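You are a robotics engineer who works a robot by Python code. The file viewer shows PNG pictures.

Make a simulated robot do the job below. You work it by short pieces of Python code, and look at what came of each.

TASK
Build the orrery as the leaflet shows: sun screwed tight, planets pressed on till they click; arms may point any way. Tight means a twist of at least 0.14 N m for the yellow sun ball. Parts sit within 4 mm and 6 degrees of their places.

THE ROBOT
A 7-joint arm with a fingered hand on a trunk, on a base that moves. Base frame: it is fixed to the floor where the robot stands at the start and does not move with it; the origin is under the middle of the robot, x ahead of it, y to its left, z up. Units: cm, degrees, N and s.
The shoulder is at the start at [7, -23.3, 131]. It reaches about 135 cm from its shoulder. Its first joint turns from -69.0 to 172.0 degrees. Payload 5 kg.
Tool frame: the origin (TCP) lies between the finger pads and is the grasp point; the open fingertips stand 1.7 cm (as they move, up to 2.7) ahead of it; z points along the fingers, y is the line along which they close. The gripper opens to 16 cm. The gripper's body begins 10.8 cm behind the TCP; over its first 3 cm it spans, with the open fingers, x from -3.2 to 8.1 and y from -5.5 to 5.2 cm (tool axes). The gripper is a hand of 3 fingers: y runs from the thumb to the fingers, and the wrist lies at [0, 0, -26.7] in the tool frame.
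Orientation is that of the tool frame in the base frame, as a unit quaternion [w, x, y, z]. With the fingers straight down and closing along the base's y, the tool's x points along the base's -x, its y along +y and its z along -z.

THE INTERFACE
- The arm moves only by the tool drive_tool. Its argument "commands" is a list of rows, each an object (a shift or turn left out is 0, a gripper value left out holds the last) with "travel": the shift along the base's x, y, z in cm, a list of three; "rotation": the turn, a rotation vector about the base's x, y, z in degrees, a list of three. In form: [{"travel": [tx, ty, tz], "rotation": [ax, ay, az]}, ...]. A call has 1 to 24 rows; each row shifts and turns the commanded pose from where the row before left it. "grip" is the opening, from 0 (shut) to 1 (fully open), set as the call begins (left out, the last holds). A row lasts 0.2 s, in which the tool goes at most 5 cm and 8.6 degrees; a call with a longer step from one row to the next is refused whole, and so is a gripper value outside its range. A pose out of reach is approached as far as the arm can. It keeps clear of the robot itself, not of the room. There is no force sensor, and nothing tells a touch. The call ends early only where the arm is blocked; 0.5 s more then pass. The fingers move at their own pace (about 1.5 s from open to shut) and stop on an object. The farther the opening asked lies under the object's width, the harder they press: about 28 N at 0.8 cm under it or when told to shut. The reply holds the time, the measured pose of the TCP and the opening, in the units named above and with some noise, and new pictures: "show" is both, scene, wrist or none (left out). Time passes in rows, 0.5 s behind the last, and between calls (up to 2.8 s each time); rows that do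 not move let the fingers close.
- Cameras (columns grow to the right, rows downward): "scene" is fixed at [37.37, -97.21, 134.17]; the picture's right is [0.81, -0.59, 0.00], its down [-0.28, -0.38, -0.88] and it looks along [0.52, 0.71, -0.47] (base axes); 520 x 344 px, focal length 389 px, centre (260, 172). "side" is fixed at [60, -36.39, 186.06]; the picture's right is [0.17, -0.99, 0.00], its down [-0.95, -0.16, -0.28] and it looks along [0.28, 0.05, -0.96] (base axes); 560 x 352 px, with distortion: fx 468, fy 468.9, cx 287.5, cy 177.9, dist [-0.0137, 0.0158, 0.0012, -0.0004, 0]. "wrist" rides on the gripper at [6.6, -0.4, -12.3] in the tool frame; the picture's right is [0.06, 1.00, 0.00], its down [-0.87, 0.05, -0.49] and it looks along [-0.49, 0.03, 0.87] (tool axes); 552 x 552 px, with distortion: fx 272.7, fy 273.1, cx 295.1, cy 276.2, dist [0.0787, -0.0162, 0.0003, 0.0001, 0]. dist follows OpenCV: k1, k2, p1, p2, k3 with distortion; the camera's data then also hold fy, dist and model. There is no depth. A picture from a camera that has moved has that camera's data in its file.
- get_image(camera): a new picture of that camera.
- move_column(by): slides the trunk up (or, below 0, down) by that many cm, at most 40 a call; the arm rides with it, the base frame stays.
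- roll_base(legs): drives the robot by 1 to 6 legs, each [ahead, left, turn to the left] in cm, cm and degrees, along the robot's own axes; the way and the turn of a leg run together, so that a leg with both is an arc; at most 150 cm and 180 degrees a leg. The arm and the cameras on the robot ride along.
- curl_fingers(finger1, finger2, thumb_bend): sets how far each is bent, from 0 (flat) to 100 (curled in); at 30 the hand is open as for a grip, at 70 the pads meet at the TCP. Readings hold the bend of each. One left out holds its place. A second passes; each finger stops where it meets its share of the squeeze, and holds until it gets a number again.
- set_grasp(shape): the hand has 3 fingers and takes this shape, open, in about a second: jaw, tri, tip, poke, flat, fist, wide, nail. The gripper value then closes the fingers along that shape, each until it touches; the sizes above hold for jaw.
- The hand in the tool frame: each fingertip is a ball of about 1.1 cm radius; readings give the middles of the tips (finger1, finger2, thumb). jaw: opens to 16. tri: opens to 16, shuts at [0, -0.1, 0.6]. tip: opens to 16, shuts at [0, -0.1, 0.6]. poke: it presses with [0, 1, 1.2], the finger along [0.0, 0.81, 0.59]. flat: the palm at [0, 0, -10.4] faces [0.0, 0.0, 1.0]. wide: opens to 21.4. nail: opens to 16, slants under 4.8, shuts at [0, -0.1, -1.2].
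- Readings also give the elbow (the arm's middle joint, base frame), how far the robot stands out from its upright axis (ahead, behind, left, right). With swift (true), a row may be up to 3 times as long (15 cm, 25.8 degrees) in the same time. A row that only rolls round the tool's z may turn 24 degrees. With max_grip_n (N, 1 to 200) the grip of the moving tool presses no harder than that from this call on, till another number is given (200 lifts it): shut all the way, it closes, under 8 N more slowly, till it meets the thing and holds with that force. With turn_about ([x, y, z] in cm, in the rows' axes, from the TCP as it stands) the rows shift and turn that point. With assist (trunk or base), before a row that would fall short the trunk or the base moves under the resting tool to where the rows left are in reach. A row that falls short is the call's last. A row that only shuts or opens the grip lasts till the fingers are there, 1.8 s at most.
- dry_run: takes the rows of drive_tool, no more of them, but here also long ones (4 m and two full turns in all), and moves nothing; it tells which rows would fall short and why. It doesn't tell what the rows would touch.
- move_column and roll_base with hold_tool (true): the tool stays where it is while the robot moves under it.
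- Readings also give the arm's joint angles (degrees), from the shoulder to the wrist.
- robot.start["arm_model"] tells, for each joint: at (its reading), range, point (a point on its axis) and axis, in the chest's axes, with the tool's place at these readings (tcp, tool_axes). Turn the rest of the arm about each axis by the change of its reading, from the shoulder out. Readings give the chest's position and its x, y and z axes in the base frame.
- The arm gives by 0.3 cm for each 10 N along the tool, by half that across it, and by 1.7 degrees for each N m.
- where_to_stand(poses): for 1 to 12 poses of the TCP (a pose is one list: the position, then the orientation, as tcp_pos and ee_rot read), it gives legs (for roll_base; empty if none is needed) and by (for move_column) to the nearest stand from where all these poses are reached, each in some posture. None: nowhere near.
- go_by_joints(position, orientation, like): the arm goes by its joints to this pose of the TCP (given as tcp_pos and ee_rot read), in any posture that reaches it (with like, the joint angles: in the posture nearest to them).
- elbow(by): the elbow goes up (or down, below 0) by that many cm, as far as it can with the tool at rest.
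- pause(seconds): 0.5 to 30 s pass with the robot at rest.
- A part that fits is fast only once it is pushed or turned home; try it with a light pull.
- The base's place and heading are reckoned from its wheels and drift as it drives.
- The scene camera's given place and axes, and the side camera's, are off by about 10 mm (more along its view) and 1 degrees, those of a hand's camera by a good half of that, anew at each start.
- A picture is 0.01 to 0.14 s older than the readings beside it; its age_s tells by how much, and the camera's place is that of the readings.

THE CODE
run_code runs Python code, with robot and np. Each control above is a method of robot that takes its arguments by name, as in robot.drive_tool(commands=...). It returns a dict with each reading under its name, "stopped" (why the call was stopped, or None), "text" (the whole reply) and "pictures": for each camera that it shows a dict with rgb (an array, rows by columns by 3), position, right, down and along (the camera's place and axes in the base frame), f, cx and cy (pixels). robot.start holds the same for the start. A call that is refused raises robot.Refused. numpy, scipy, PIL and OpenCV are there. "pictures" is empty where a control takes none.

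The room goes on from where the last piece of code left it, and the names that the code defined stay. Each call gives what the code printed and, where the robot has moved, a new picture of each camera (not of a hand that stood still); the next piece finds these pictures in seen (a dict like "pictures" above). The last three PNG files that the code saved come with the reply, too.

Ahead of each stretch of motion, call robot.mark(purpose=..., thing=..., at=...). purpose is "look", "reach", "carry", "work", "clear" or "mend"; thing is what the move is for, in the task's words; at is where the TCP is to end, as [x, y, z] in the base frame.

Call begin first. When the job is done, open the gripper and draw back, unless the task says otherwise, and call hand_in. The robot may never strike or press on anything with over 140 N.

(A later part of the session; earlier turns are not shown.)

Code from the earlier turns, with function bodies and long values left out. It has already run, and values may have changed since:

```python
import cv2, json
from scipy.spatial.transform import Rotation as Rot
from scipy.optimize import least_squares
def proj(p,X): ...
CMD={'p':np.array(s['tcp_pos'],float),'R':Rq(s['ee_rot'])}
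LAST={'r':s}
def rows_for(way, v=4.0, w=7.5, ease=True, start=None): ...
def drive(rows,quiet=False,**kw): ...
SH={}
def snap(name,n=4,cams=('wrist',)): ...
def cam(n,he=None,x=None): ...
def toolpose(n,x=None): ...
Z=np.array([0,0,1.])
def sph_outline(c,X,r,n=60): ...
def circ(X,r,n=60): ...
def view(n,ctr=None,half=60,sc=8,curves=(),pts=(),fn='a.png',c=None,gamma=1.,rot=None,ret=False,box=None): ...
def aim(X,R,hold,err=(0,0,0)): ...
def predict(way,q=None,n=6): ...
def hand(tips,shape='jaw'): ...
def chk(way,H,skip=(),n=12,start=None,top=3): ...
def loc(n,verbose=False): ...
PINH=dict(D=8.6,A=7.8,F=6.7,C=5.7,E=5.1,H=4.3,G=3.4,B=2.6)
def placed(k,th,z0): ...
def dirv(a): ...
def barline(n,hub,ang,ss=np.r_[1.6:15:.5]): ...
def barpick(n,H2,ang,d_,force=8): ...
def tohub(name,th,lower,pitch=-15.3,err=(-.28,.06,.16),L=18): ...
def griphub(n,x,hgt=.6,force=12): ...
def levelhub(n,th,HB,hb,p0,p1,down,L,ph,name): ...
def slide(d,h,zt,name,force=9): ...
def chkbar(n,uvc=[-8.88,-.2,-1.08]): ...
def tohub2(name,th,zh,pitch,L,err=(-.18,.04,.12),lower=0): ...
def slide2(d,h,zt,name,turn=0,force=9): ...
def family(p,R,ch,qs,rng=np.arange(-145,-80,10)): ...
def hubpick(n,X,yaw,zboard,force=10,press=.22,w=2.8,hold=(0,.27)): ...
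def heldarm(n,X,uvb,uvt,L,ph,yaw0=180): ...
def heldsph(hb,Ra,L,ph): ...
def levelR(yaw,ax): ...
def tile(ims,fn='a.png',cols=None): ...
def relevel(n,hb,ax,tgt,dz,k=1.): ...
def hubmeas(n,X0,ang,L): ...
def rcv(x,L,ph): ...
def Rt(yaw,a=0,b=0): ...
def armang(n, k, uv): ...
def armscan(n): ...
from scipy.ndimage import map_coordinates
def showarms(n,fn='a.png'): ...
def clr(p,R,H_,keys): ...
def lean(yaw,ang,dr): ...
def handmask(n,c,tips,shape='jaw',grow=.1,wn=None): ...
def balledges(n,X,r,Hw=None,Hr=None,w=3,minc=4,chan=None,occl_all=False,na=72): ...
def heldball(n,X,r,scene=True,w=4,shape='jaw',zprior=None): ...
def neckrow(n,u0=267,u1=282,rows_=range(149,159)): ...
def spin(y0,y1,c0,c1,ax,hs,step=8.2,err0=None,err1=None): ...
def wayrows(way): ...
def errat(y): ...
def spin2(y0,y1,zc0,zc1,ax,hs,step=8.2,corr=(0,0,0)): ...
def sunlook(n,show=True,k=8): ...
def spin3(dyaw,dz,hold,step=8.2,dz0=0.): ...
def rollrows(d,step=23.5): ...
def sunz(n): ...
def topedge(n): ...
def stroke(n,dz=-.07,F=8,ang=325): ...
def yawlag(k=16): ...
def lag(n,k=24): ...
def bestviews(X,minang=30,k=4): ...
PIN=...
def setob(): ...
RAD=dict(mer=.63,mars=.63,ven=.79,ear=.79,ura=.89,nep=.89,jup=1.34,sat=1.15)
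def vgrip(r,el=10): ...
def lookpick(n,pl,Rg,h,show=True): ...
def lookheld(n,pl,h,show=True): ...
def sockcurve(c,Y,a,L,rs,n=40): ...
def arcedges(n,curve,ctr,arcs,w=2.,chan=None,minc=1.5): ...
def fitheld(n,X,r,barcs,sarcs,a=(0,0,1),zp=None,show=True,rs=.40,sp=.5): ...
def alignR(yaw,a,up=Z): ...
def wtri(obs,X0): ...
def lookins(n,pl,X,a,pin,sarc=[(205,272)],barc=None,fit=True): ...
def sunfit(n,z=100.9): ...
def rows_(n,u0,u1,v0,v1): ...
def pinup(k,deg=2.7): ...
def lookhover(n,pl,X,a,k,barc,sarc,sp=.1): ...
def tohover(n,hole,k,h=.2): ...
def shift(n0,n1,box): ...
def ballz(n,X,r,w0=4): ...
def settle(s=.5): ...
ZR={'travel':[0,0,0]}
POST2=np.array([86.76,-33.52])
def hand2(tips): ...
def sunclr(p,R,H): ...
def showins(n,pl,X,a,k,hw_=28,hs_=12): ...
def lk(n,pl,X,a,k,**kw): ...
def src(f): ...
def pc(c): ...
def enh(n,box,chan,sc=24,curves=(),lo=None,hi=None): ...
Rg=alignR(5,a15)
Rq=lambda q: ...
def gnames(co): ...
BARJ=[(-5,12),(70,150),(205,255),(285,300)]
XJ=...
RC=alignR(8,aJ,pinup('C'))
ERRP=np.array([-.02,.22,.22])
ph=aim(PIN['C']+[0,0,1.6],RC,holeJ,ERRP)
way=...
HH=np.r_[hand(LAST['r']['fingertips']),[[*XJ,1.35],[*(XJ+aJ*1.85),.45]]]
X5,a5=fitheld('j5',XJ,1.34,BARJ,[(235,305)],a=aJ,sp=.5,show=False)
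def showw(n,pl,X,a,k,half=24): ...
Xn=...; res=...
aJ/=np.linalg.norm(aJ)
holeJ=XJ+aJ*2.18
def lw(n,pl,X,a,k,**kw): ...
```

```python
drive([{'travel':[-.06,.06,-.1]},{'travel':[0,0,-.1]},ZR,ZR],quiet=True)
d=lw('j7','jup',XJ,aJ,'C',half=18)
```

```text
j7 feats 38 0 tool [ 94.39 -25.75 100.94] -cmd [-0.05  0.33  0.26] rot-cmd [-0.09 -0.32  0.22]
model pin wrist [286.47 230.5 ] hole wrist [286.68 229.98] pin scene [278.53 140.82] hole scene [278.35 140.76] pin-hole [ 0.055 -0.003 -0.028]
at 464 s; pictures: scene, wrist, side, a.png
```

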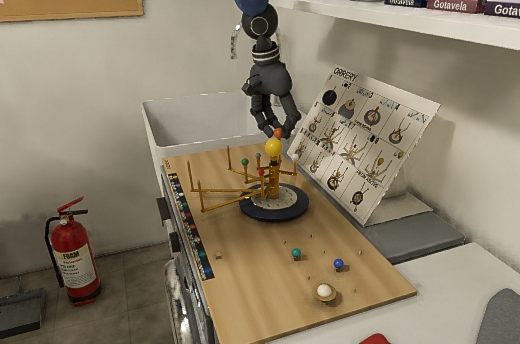

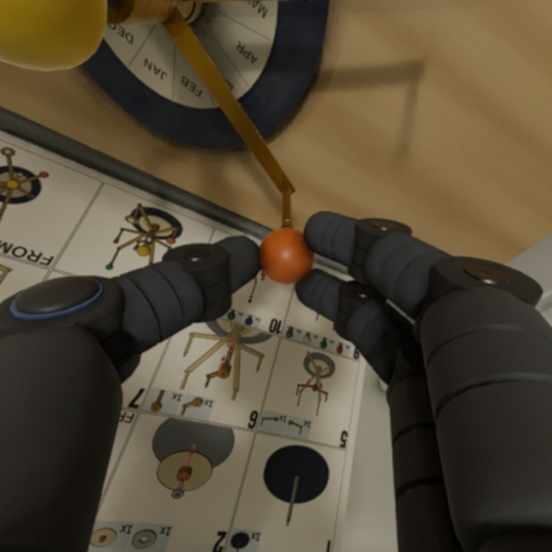

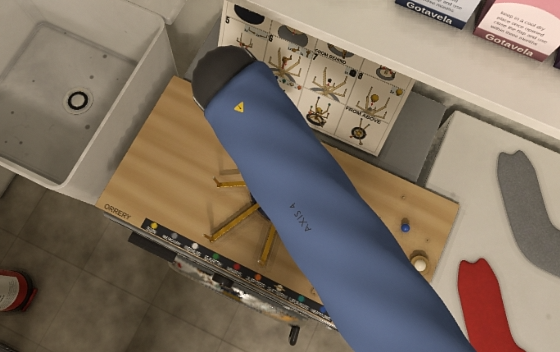

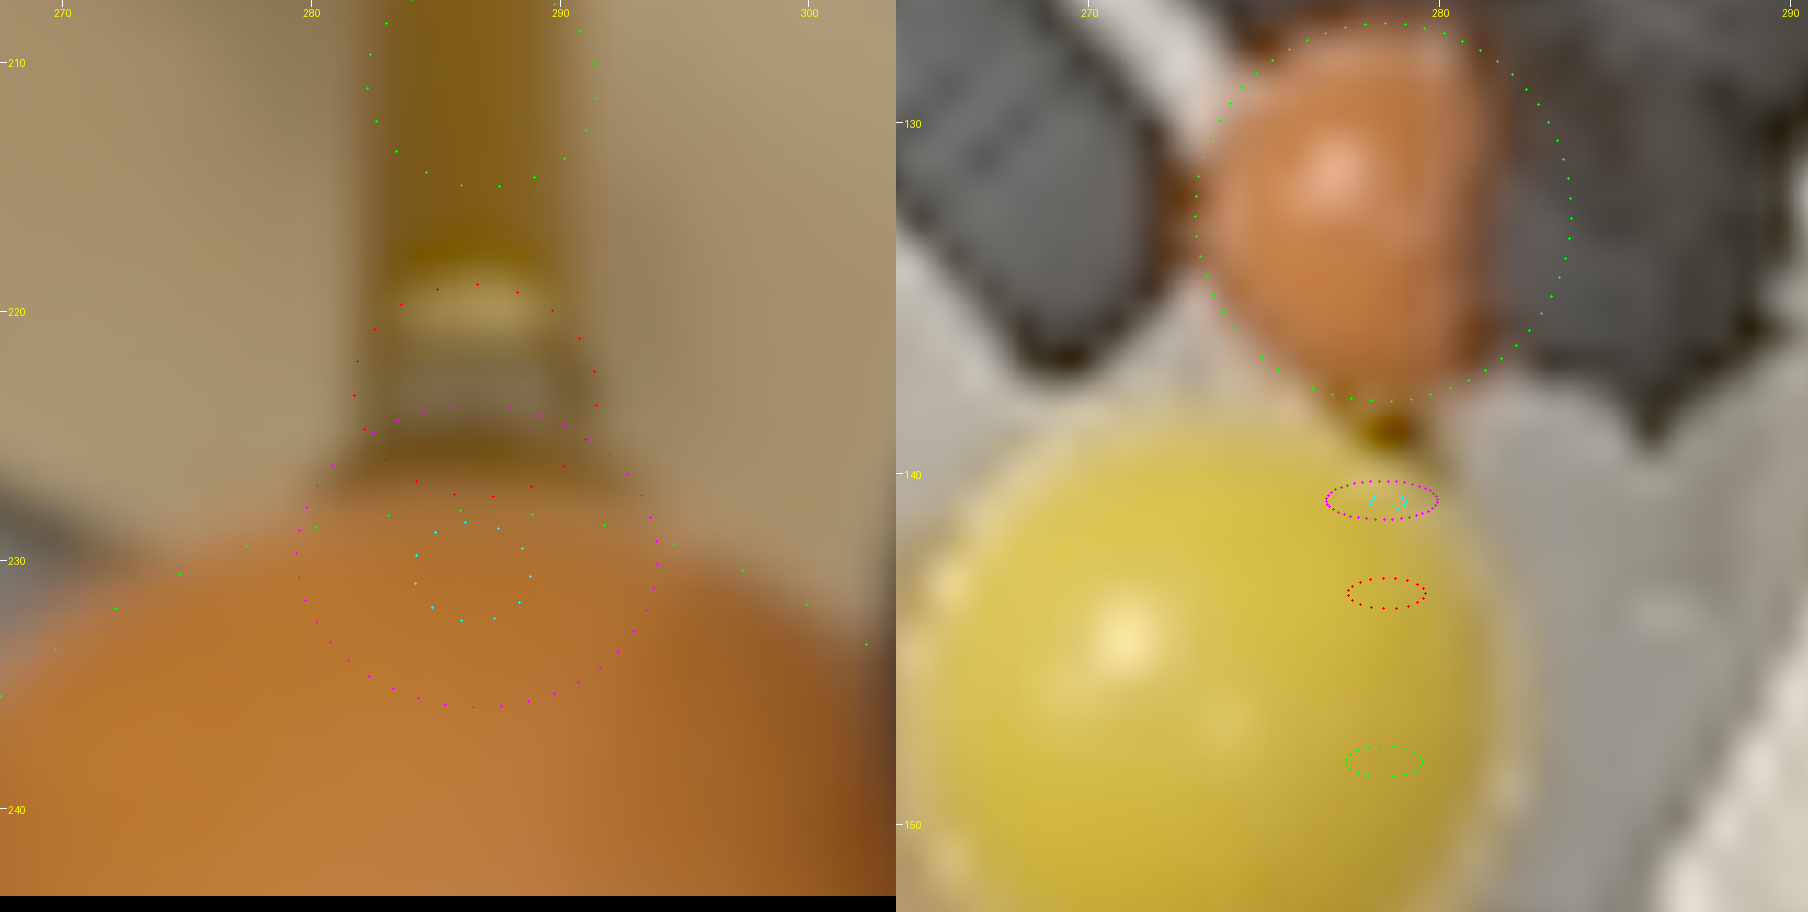

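```python
robot.mark(purpose='work',thing='press Jupiter onto its pin',at=[float(x) for x in CMD['p']+[.2,.2,-1.4]])
drive([{'travel':[.03,0,-.08]},{'travel':[-.005,-.005,-.16]},{'travel':[-.005,-.005,-.16]},ZR,ZR],quiet=True)
d=lw('j8','jup',XJ,aJ,'C',half=30)
def armshift(n0,n1,k,box_half=7):
    # image shift of the riser's foot, less what the hand's own move explains
    F=PIN[k]-pinup(k)*(PINH[k]-.1); u0=proj(cam(n0),F)[0]; u1=proj(cam(n1),F)[0]
    a=cv2.GaussianBlur(SH[n0]['f32']@np.array([.6,0,-1.]),(0,0),.8); b=cv2.GaussianBlur(SH[n1]['f32']@np.array([.6,0,-1.]),(0,0),.8)
    yy,xx=np.mgrid[-box_half:box_half+1,-box_half:box_half+1]; A_=map_coordinates(a,[yy+u0[1],xx+u0[0]],order=3)
    f=lambda x:(map_coordinates(b,[yy+u1[1]+x[1],xx+u1[0]+x[0]],order=3)*x[2]+x[3]-A_).ravel()
    o=min((least_squares(f,[.01,y0,1,0],loss='soft_l1',f_scale=4) for y0 in(-4,-2,.01,2,4)),key=lambda o:o.cost)
    return o.x[:2].round(2)
print('foot shift px',armshift('j6','j7','C'),armshift('j6','j8','C'),'ball',shift('j6','j8',(262,228,312,282)))
```

```text
j8 feats 40 0 tool [ 94.45 -25.85 100.61] -cmd [-0.    0.24  0.33] rot-cmd [-0.12 -0.4   0.21]
model pin wrist [288.31 233.19] hole wrist [286.68 229.98] pin scene [278.53 140.82] hole scene [278.82 142.05] pin-hole [-0.018  0.1    0.308]
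foot shift px [-0.21 -0.58] [-1.55  0.44] ball [-0.16  0.06]
at 465 s; pictures: scene, wrist, side, a.png
```

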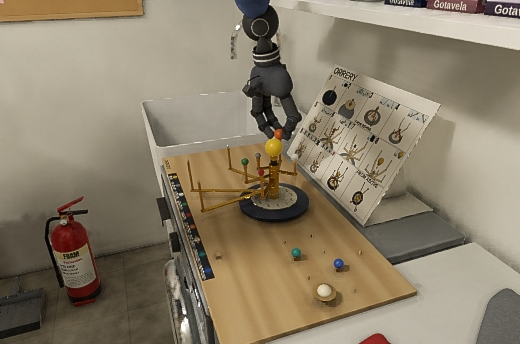

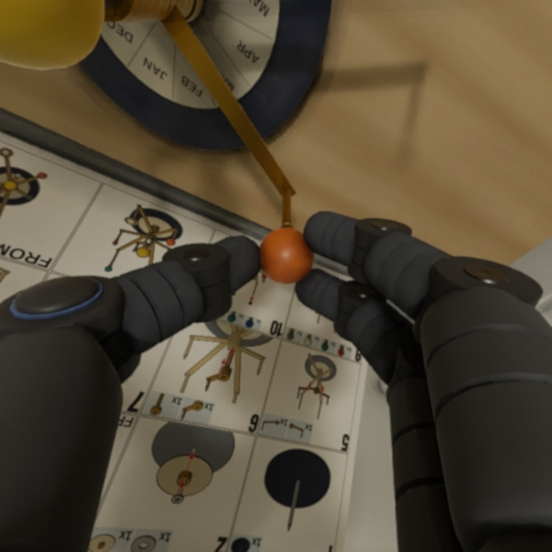

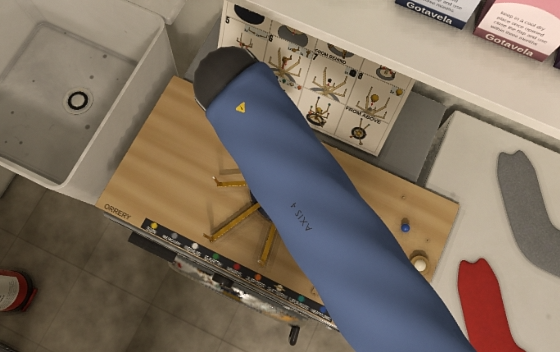

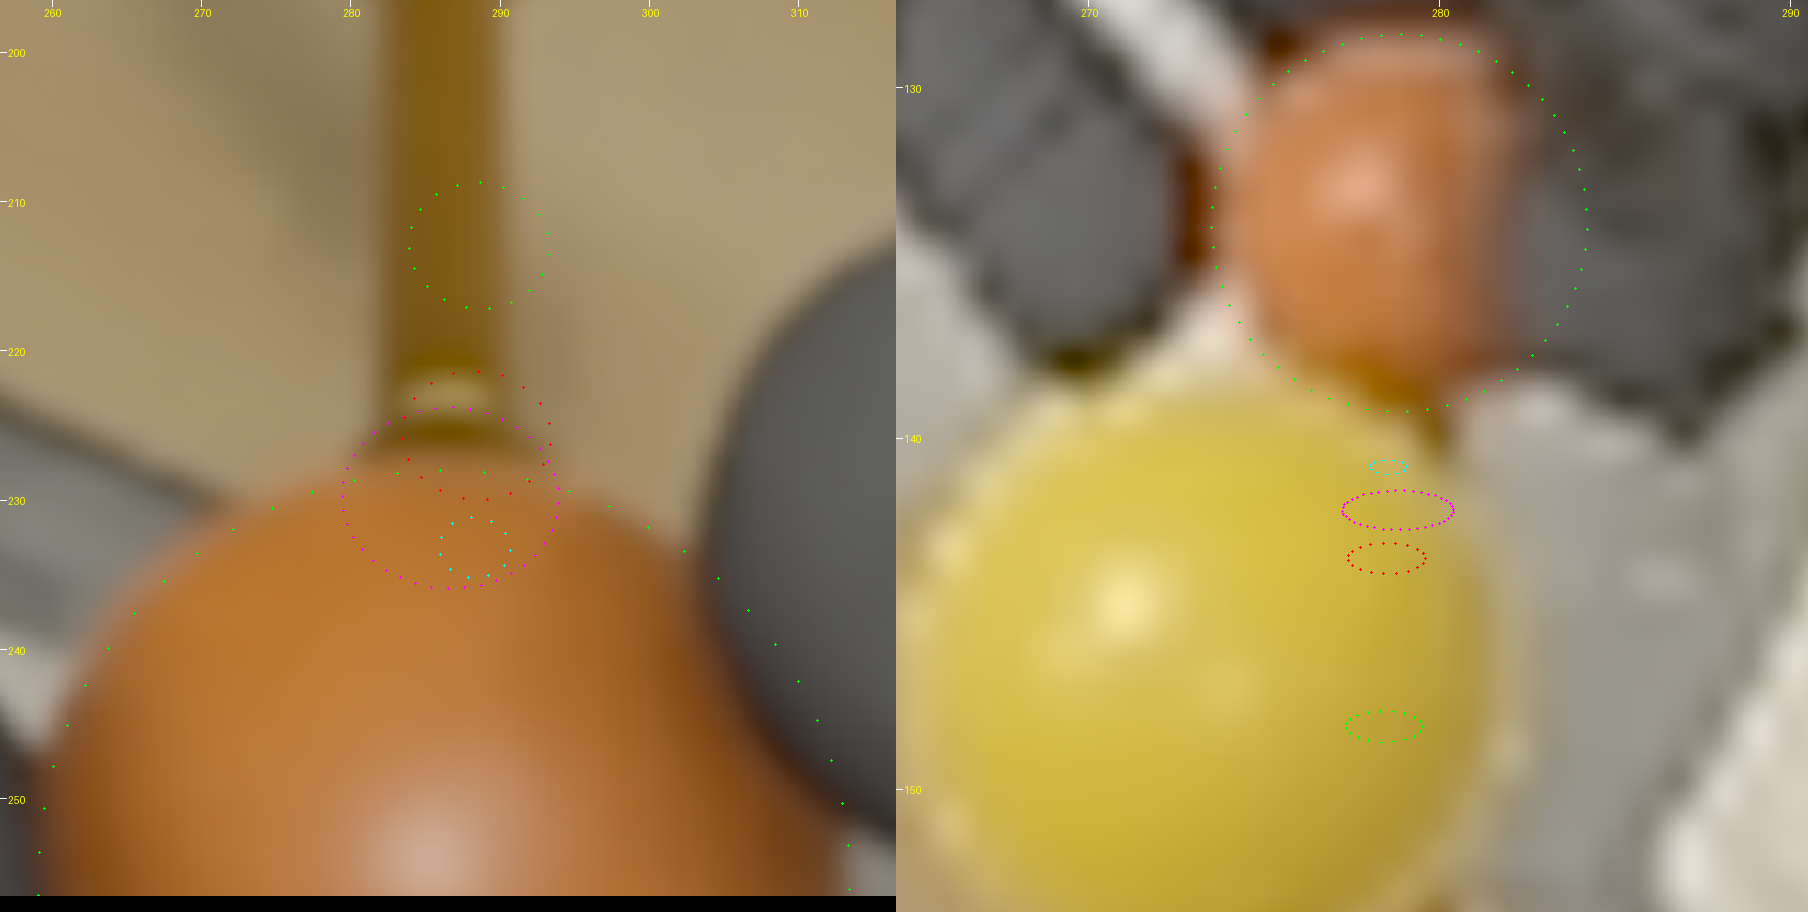

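```python
ow=np.r_[PIN['C'][:2]-POST2,0]; ow/=np.linalg.norm(ow)
drive([{'travel':[float(x) for x in t]} for t in([-.02,.04,-.22],[-.01,.02,-.22],ow*.1-Z*.2,ow*.1-Z*.2)]+[ZR,ZR])
d=lw('j9','jup',XJ,aJ,'C',half=30)
print('foot shift px',armshift('j6','j9','C'),'ball',shift('j6','j9',(262,228,312,282)),'base',shift('j6_scene','j9_scene',(240,200,310,225)))
```

```text
t 466.1 cmd [ 94.57 -25.88  99.44] tcp [94.51, -25.64, 99.74] err [-0.06  0.24  0.3 ] rot err [-0.06 -0.38  0.23] yaw 8.4 grip 1.59 jaw
   q [108.3, 34.8, -116.4, 86.0, -65.3, 6.5, 43.2] tips [[1.49, 2.06, 0.66], [-1.49, 1.72, 0.67], [-0.02, -2.12, 0.45]] bend [65.0, 66.0, 66.0] chest [0.69, -0.51, 130.82]
j9 feats 33 0 tool [ 94.53 -25.62  99.8 ] -cmd [-0.04  0.26  0.36] rot-cmd [-0.08 -0.31  0.23]
model pin wrist [283.67 240.08] hole wrist [286.68 229.98] pin scene [278.53 140.82] hole scene [278.43 144.63] pin-hole [-0.084 -0.131  1.112]
foot shift px [ 1.99 -5.02] ball [-0.01  0.  ] base [0.01 0.01]
at 466 s; pictures: scene, wrist, side, a.png
```

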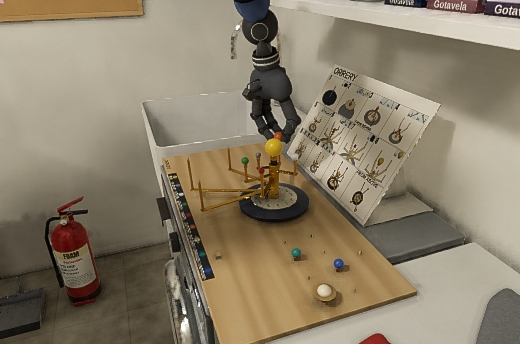

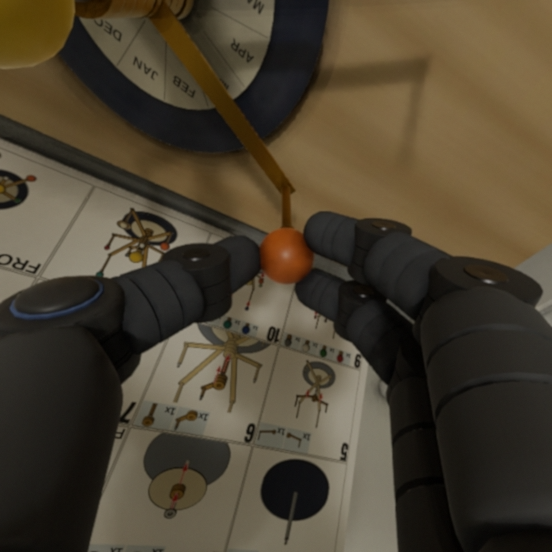

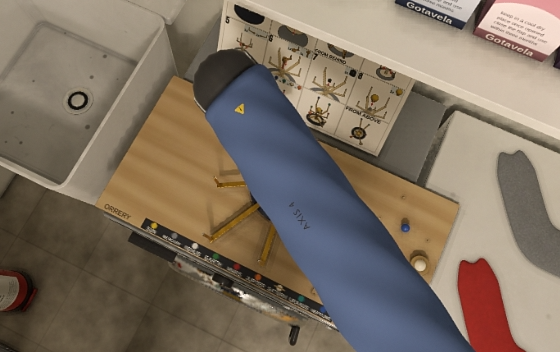

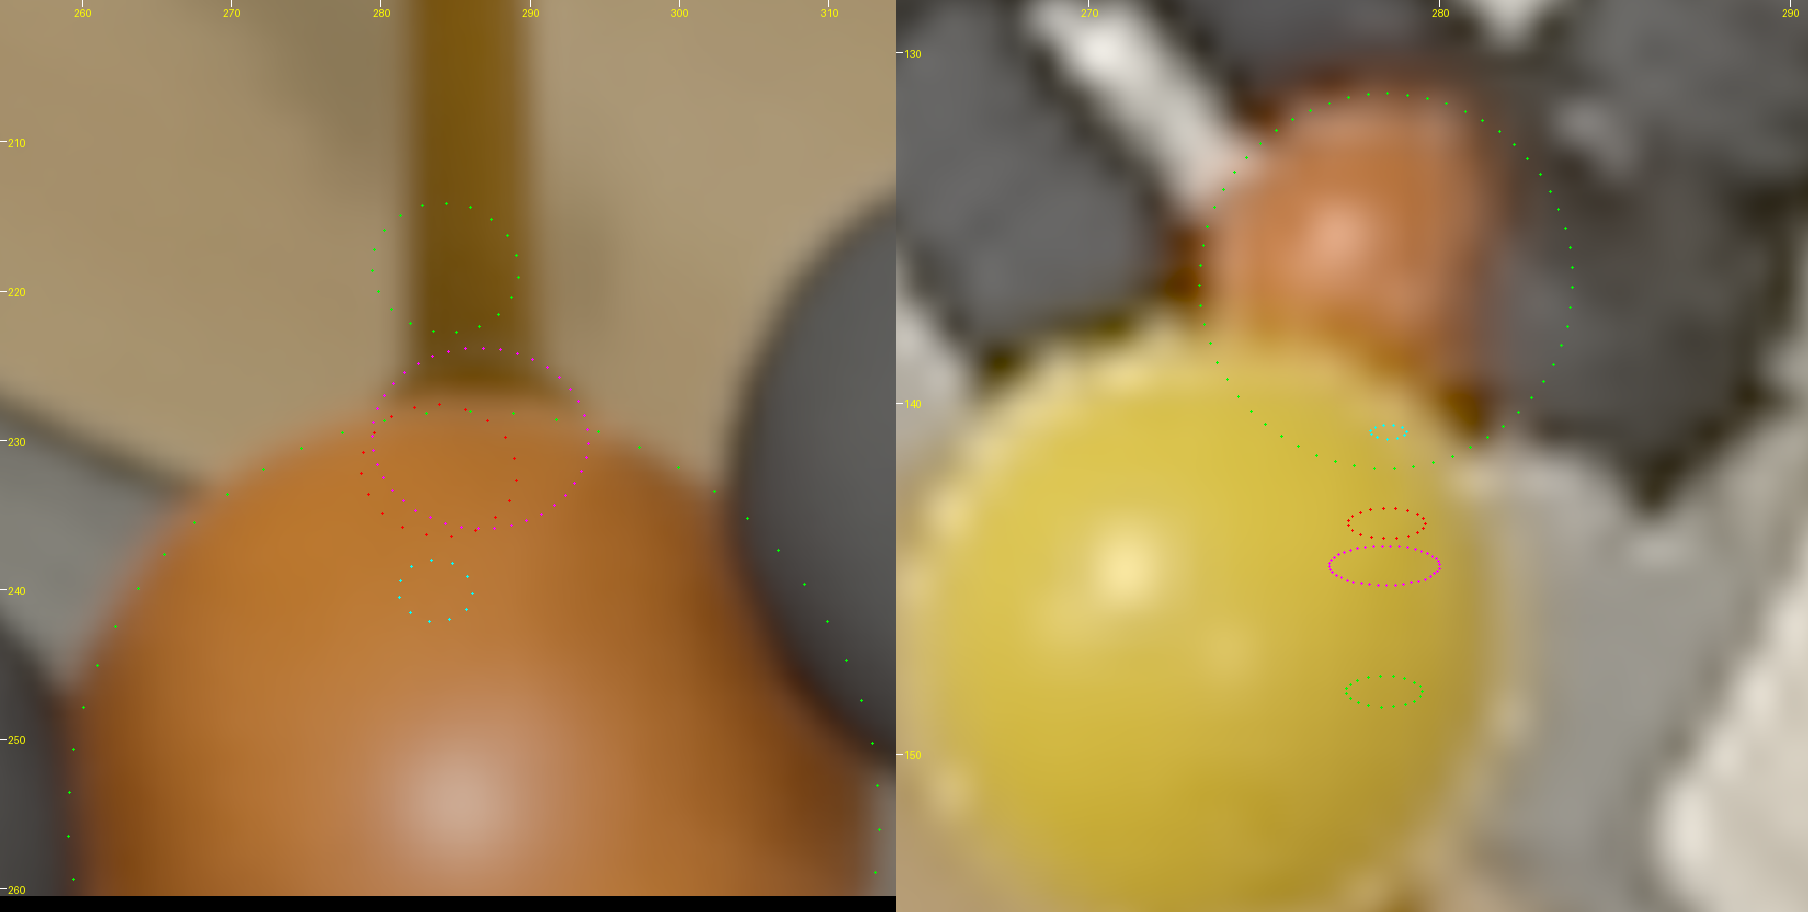

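```python
def footuv(n0,n1,k):
    F=PIN[k]-pinup(k)*(PINH[k]-.1); return proj(cam(n1),F)[0]+armshift(n0,n1,k)
for n_ in('j7','j8','j9'):
    uv=footuv('j6',n_,'C'); p,R_=toolpose(n_); hw=p+R_.apply(holeJ)
    # unknown: insertion depth, swing, droop
    def f(x):
        rad=dirv(x[0]); tang=np.cross(Z,rad); rr=np.linalg.norm(PIN['C'][:2]-POST2); 
        Rr=Rot.from_rotvec(tang*np.radians(x[1]))*Rot.from_euler('z',x[0]-np.degrees(np.arctan2(*ow[[1,0]])),degrees=True)
        hub=np.r_[POST2,92.6]; top=hub+Rr.apply(PIN['C']-hub); foot=hub+Rr.apply(PIN['C']-pinup('C')*(PINH['C']-.1)-hub); up_=Rr.apply(pinup('C'))
        return np.r_[(top-up_*x[2]-hw)/.04,(proj(cam(n_),foot)[0]-uv)/.3]
    o=least_squares(f,[45.,0,.3]); print(n_,uv.round(2),o.x.round(2),o.fun.round(1))
tile([view(n_,(285,205),half=32,sc=9.5,gamma=.6,ret=True) for n_ in('j7','j8','j9')])
```

```text
j7 [287.24 182.11] [45.82  0.18 -0.06] [ 1.6  0.5 -0.1  1.1  0.9]
j8 [287.43 184.46] [45.19  0.12  0.29] [ 1.4  0.5 -0.1  0.9  0.8]
j9 [287.27 182.79] [46.43  2.78  0.57] [-1.3  2.3 -0.1 -1.3  0.4]
at 466 s; pictures: a.png
```

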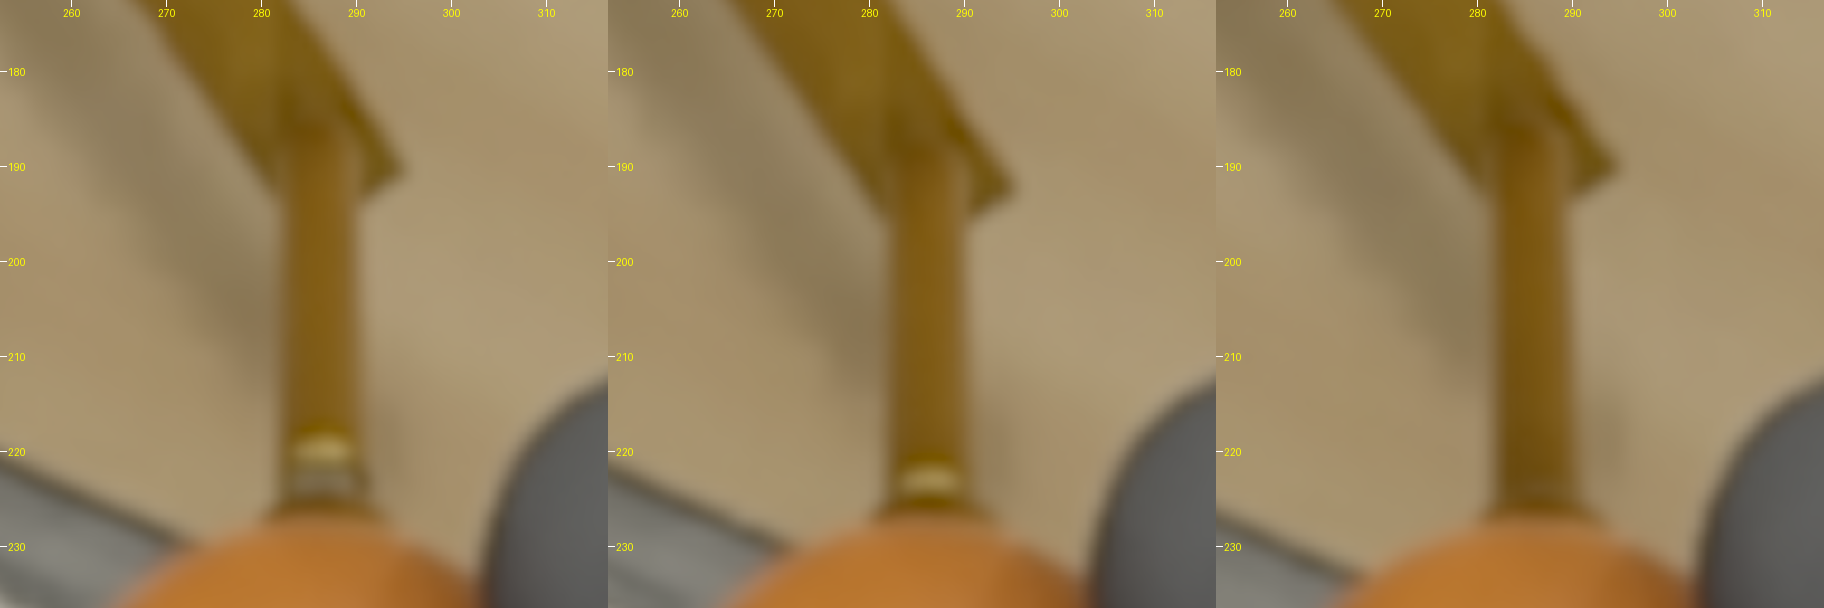

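```python
drive([{'travel':[float(x) for x in t]} for t in(ow*.04-Z*.14+[.03,-.02,0],ow*.02-Z*.12)]+[ZR,ZR])
d=lw('j10','jup',XJ,aJ,'C',half=30)
def armfit(n0,n_,k,hole):
    uv=footuv(n0,n_,k); p,R_=toolpose(n_); hw=p+R_.apply(hole); o_=PIN[k][:2]-POST2; az=np.degrees(np.arctan2(o_[1],o_[0])); hub=np.r_[POST2,89.9+.9*'DAFCEHGB'.index(k)]
    def f(x):
        rad=dirv(az+x[0]); tang=np.cross(Z,rad)
        Rr=Rot.from_rotvec(rad*np.radians(x[3]))*Rot.from_rotvec(tang*np.radians(x[1]))*Rot.from_euler('z',x[0],degrees=True)
        top=hub+Rr.apply(PIN[k]-hub); foot=hub+Rr.apply(PIN[k]-pinup(k)*(PINH[k]-.1)-hub); up_=Rr.apply(pinup(k))
        return np.r_[(top-up_*x[2]-hw)/.04,(proj(cam(n_),foot)[0]-uv)/.3,x[3]/1.5]
    o=least_squares(f,[0.,0,.3,0]); print(n_,'foot',uv.round(2),'swing,dip,depth,roll',o.x.round(2),o.fun.round(1))
for n_ in('j9','j10'): armfit('j6',n_,'C',holeJ)
print('ball',shift('j6','j10',(262,228,312,282)),'base',shift('j6_scene','j10_scene',(240,200,310,225)),'sun',shift('j6_scene','j10_scene',(264,146,276,166)))
tile([view(n_,(285,205),half=32,sc=9.5,gamma=.6,ret=True) for n_ in('j8','j9','j10')],fn='b.png')
```

```text
t 467.2 cmd [ 94.64 -25.86  99.18] tcp [94.55, -25.46, 99.5] err [-0.09  0.4   0.32] rot err [-0.06 -0.38  0.23] yaw 8.4 grip 1.59 jaw
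   q [108.1, 34.8, -116.4, 85.8, -65.2, 6.4, 43.1] tips [[1.49, 2.06, 0.66], [-1.49, 1.72, 0.67], [-0.02, -2.12, 0.45]] bend [65.0, 66.0, 66.0] chest [0.68, -0.51, 130.82]
j10 feats 31 0 tool [ 94.6  -25.59  99.56] -cmd [-0.04  0.27  0.38] rot-cmd [-0.05 -0.28  0.24]
model pin wrist [283.09 241.49] hole wrist [286.68 229.98] pin scene [278.53 140.83] hole scene [278.57 145.39] pin-hole [-0.161 -0.164  1.352]
j9 foot [287.26 182.76] swing,dip,depth,roll [0.73 2.63 0.6  1.41] [ 0.1  0.5 -0.  -0.   0.2  0.9]
j10 foot [286.6  181.71] swing,dip,depth,roll [0.61 3.75 0.62 1.61] [ 0.1  0.6 -0.  -0.1  0.2  1.1]
ball [-0.01  0.03] base [0.01 0.01] sun [ 0.02 -0.05]
at 467 s; pictures: scene, wrist, side, a.png, b.png
```

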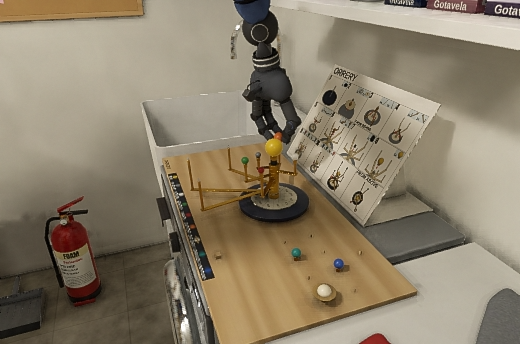

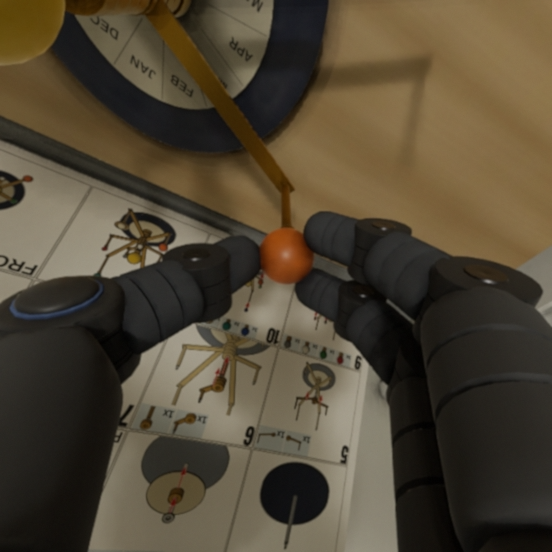

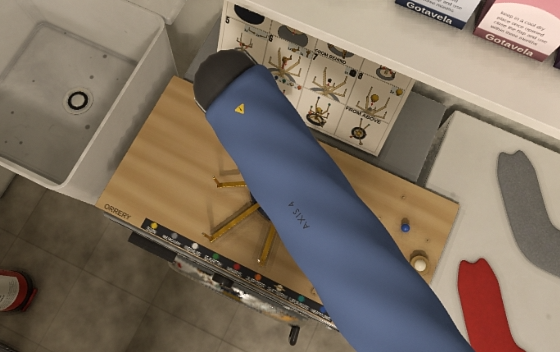

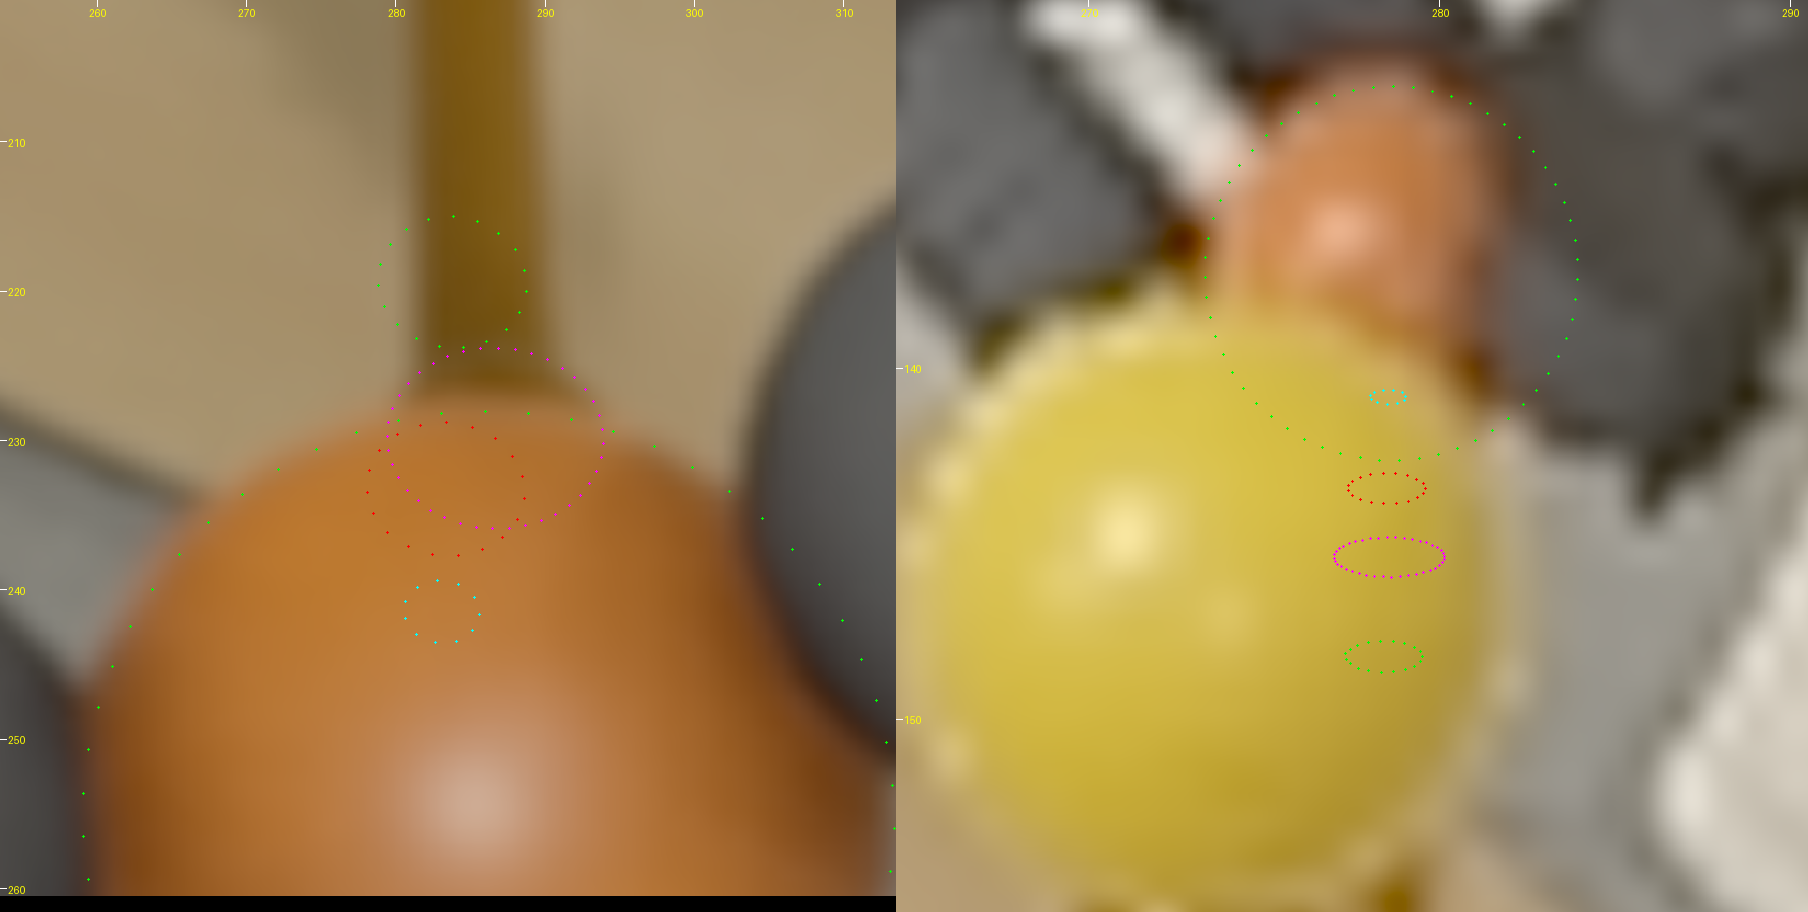

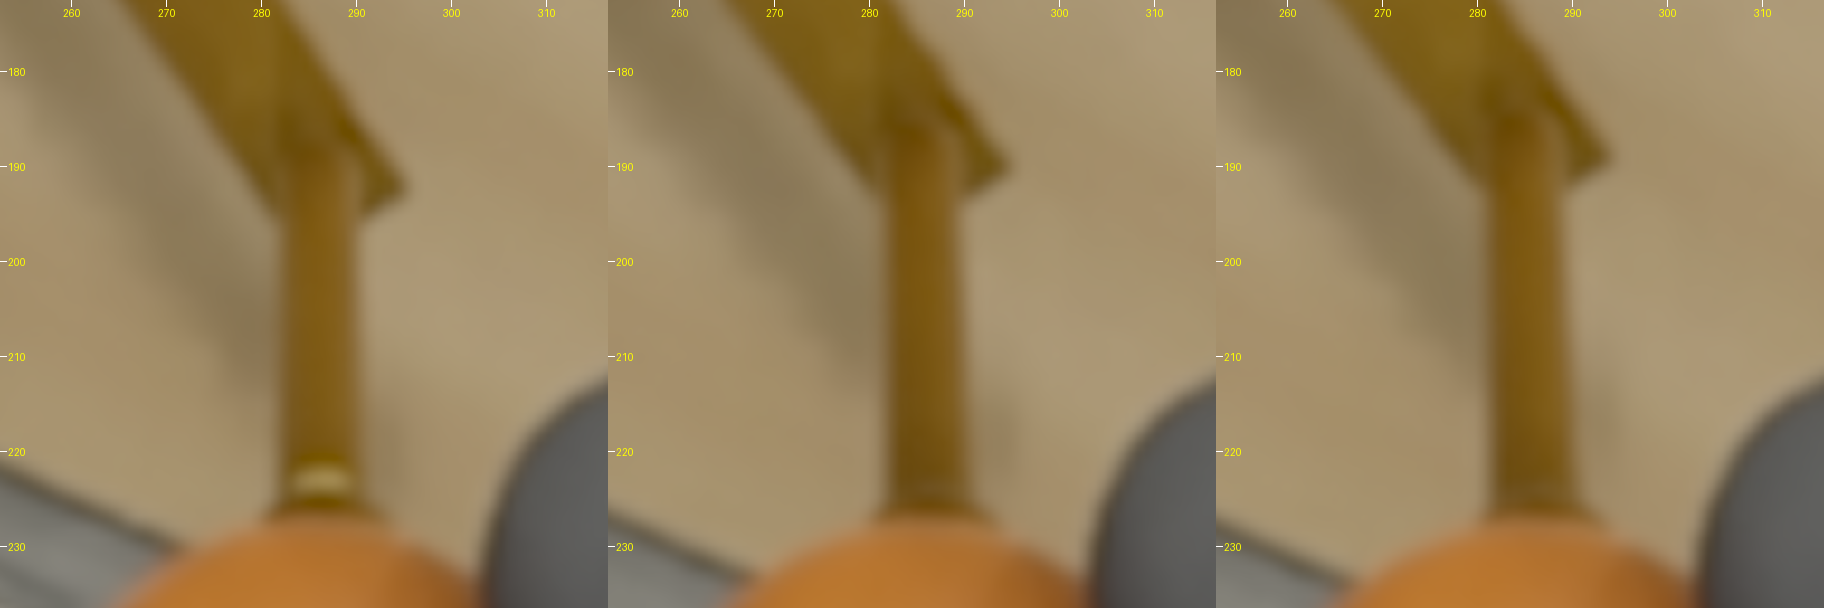

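```python
drive([{'travel':[float(x) for x in t]} for t in(ow*.05-Z*.14,ow*.03-Z*.12)]+[ZR,ZR])
d=lw('j11','jup',XJ,aJ,'C',half=30)
armfit('j6','j11','C',holeJ)
print('ball',shift('j6','j11',(262,228,312,282)),'base',shift('j6_scene','j11_scene',(240,200,310,225)),'sun',shift('j6_scene','j11_scene',(264,146,276,166)))
tile([view(n_+'_scene',box=(230,125,310,215),sc=7.5,gamma=.7,ret=True) for n_ in('j6','j10','j11')],fn='b.png')
```

```text
t 468.1 cmd [ 94.7  -25.8   98.92] tcp [94.63, -25.44, 99.24] err [-0.07  0.36  0.32] rot err [-0.17 -0.39  0.22] yaw 8.5 grip 1.6 jaw
   q [107.9, 34.6, -116.4, 85.6, -65.1, 6.3, 43.0] tips [[1.49, 2.06, 0.66], [-1.48, 1.77, 0.63], [-0.02, -2.12, 0.45]] bend [65.0, 66.0, 66.0] chest [0.68, -0.49, 130.82]
j11 feats 30 0 tool [ 94.72 -25.5   99.27] -cmd [0.02 0.3  0.35] rot-cmd [-0.11 -0.34  0.24]
model pin wrist [281.4  242.76] hole wrist [286.68 229.98] pin scene [278.53 140.82] hole scene [278.7  146.22] pin-hole [-0.277 -0.253  1.643]
j11 foot [285.52 179.58] swing,dip,depth,roll [0.54 5.21 0.62 1.85] [-0.8 -0.3  0.1 -0.5 -0.3  1.2]
ball [0.   0.02] base [0.01 0.01] sun [0.01 0.01]
at 468 s; pictures: scene, wrist, side, a.png, b.png
```

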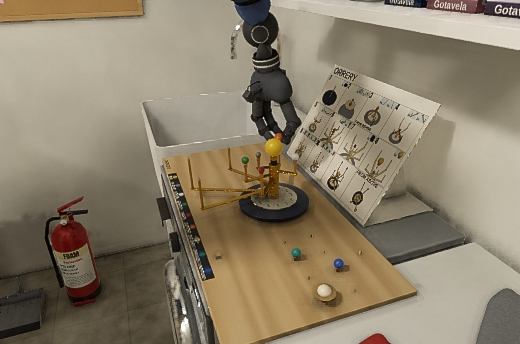

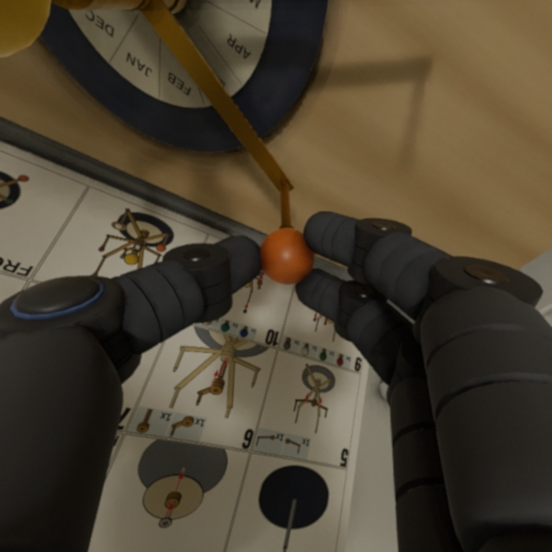

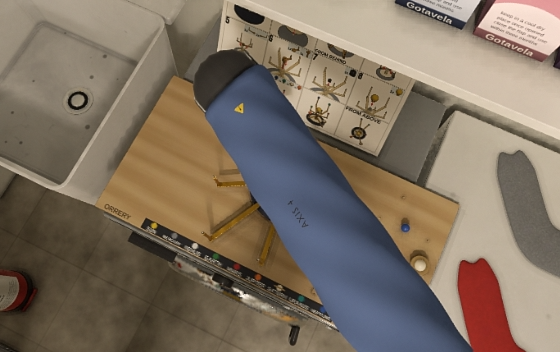

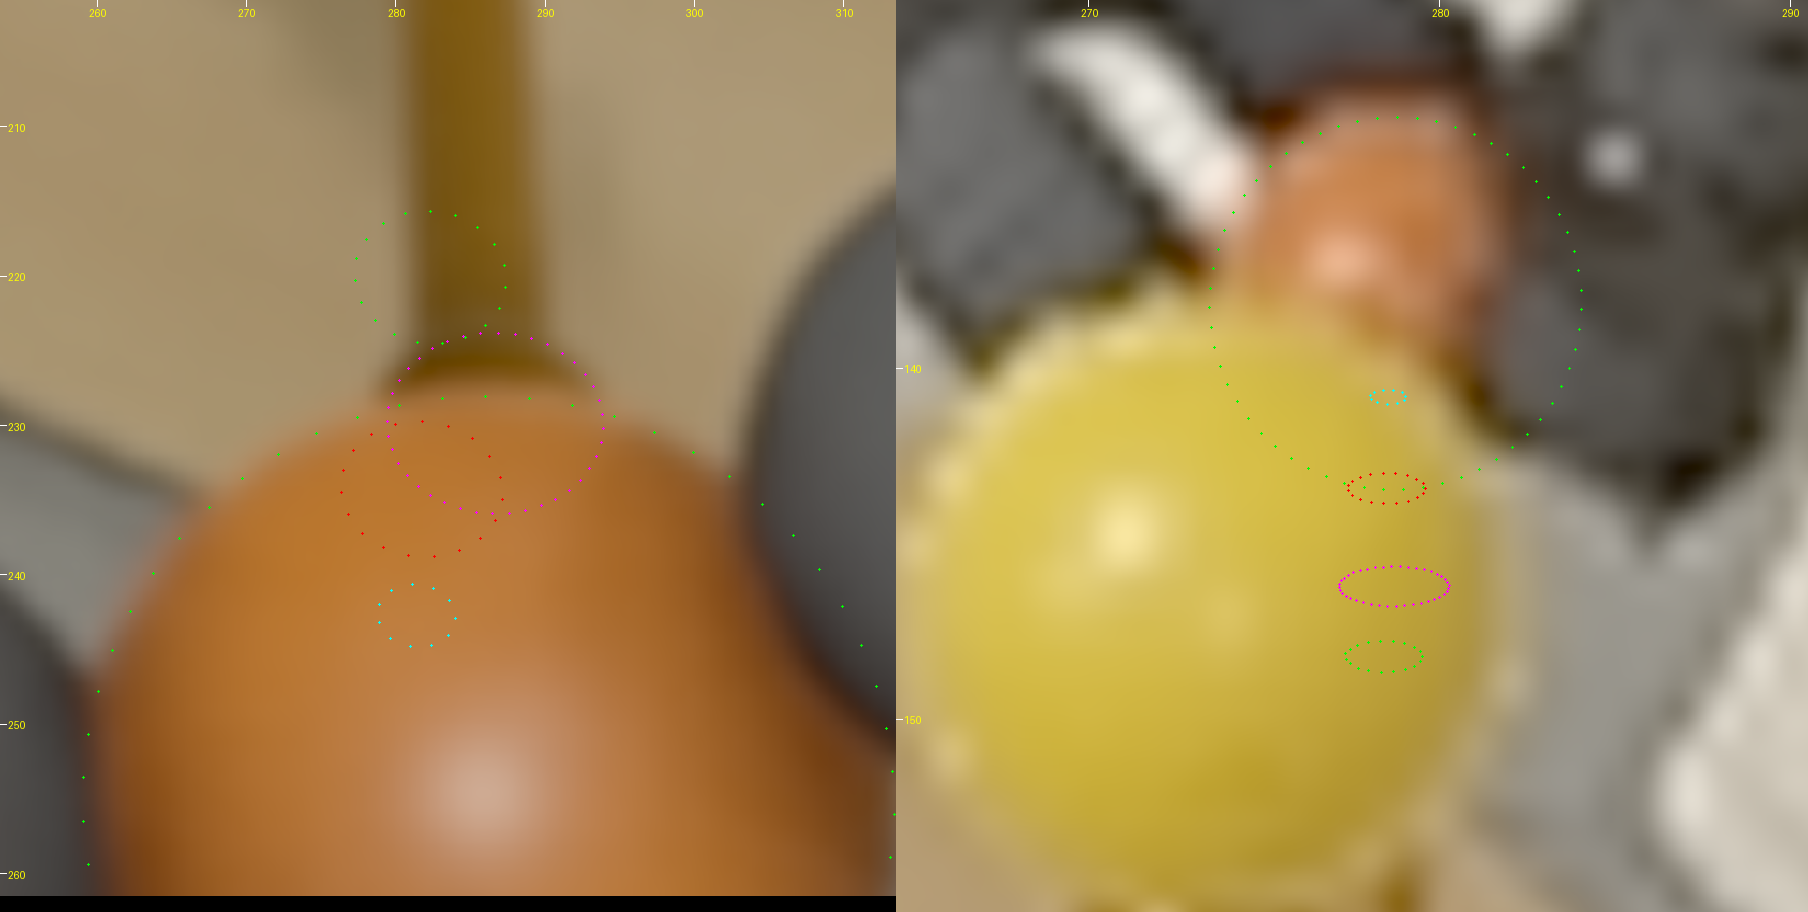

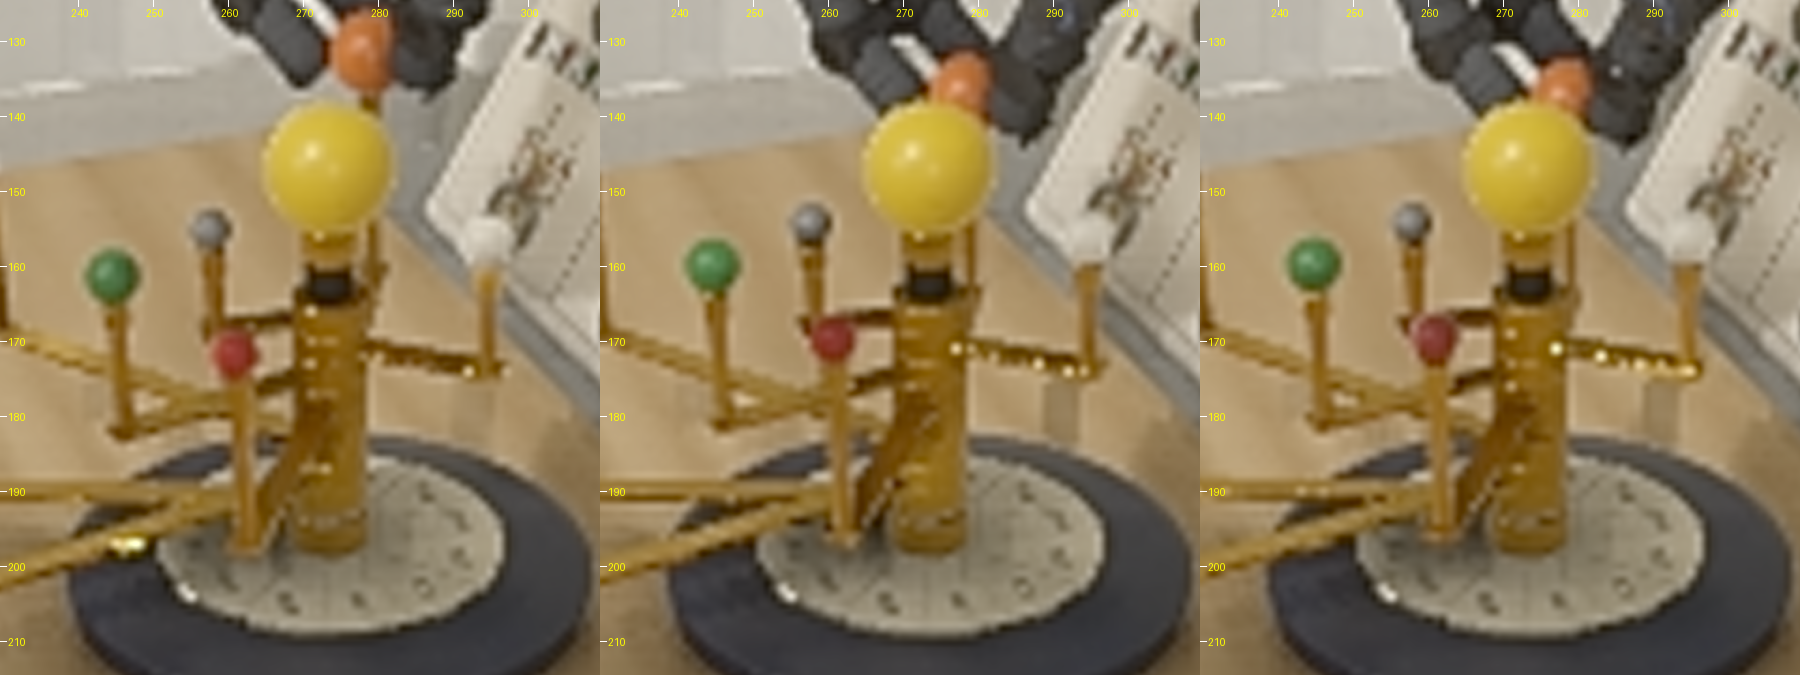

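```python
tg=np.cross(Z,ow); Bc=CMD['p']+CMD['R'].apply(XJ); way=[]
for dz,do,ang in((.13,.07,1.5),(.26,.12,3.)):
    Rn=Rot.from_rotvec(tg*np.radians(ang))*CMD['R']; way.append((Bc-Z*dz+ow*do-Rn.apply(XJ),Rn))
predict(way)
drive(wayrows(way)+[ZR,ZR])
d=lw('j12','jup',XJ,aJ,'C',half=30)
armfit('j6','j12','C',holeJ)
print('ball',shift('j6','j12',(262,228,312,282)),'base',shift('j6_scene','j12_scene',(240,200,310,225)),'sun',shift('j6_scene','j12_scene',(264,146,276,166)))
```

```text
[ 94.8 -25.7  98.8] 8 q [ 107.   34. -117.   84.  -66.    8.   43.] err 0.0 shelf 6.6
[ 94.8 -25.7  98.7] 9 q [ 107.   33. -117.   83.  -67.    8.   42.] err 0.0 shelf 6.2
t 469.0 cmd [ 94.81 -25.68  98.67] tcp [94.79, -25.55, 99.09] err [-0.02  0.13  0.42] rot err [-0.05 -0.2   0.36] yaw 8.9 grip 1.6 jaw
   q [108.2, 32.3, -117.8, 83.3, -66.8, 8.3, 42.5] tips [[1.49, 2.06, 0.66], [-1.48, 1.77, 0.63], [-0.02, -2.12, 0.45]] bend [65.0, 66.0, 66.0] chest [0.62, -0.5, 131.02]
j12 feats 29 0 tool [ 94.79 -25.42  99.16] -cmd [-0.03  0.26  0.48] rot-cmd [ 0.11 -0.2   0.32]
model pin wrist [280.7  243.55] hole wrist [286.68 229.98] pin scene [278.53 140.82] hole scene [278.61 146.73] pin-hole [-0.227 -0.228  1.764]
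j12 foot [288.14 183.97] swing,dip,depth,roll [0.74 5.07 0.77 2.2 ] [-0.4  0.2  0.  -0.4 -0.1  1.5]
ball [0.04 0.05] base [-0.01 -0.  ] sun [ 0.01 -0.13]
at 469 s; pictures: scene, wrist, side, a.png
```

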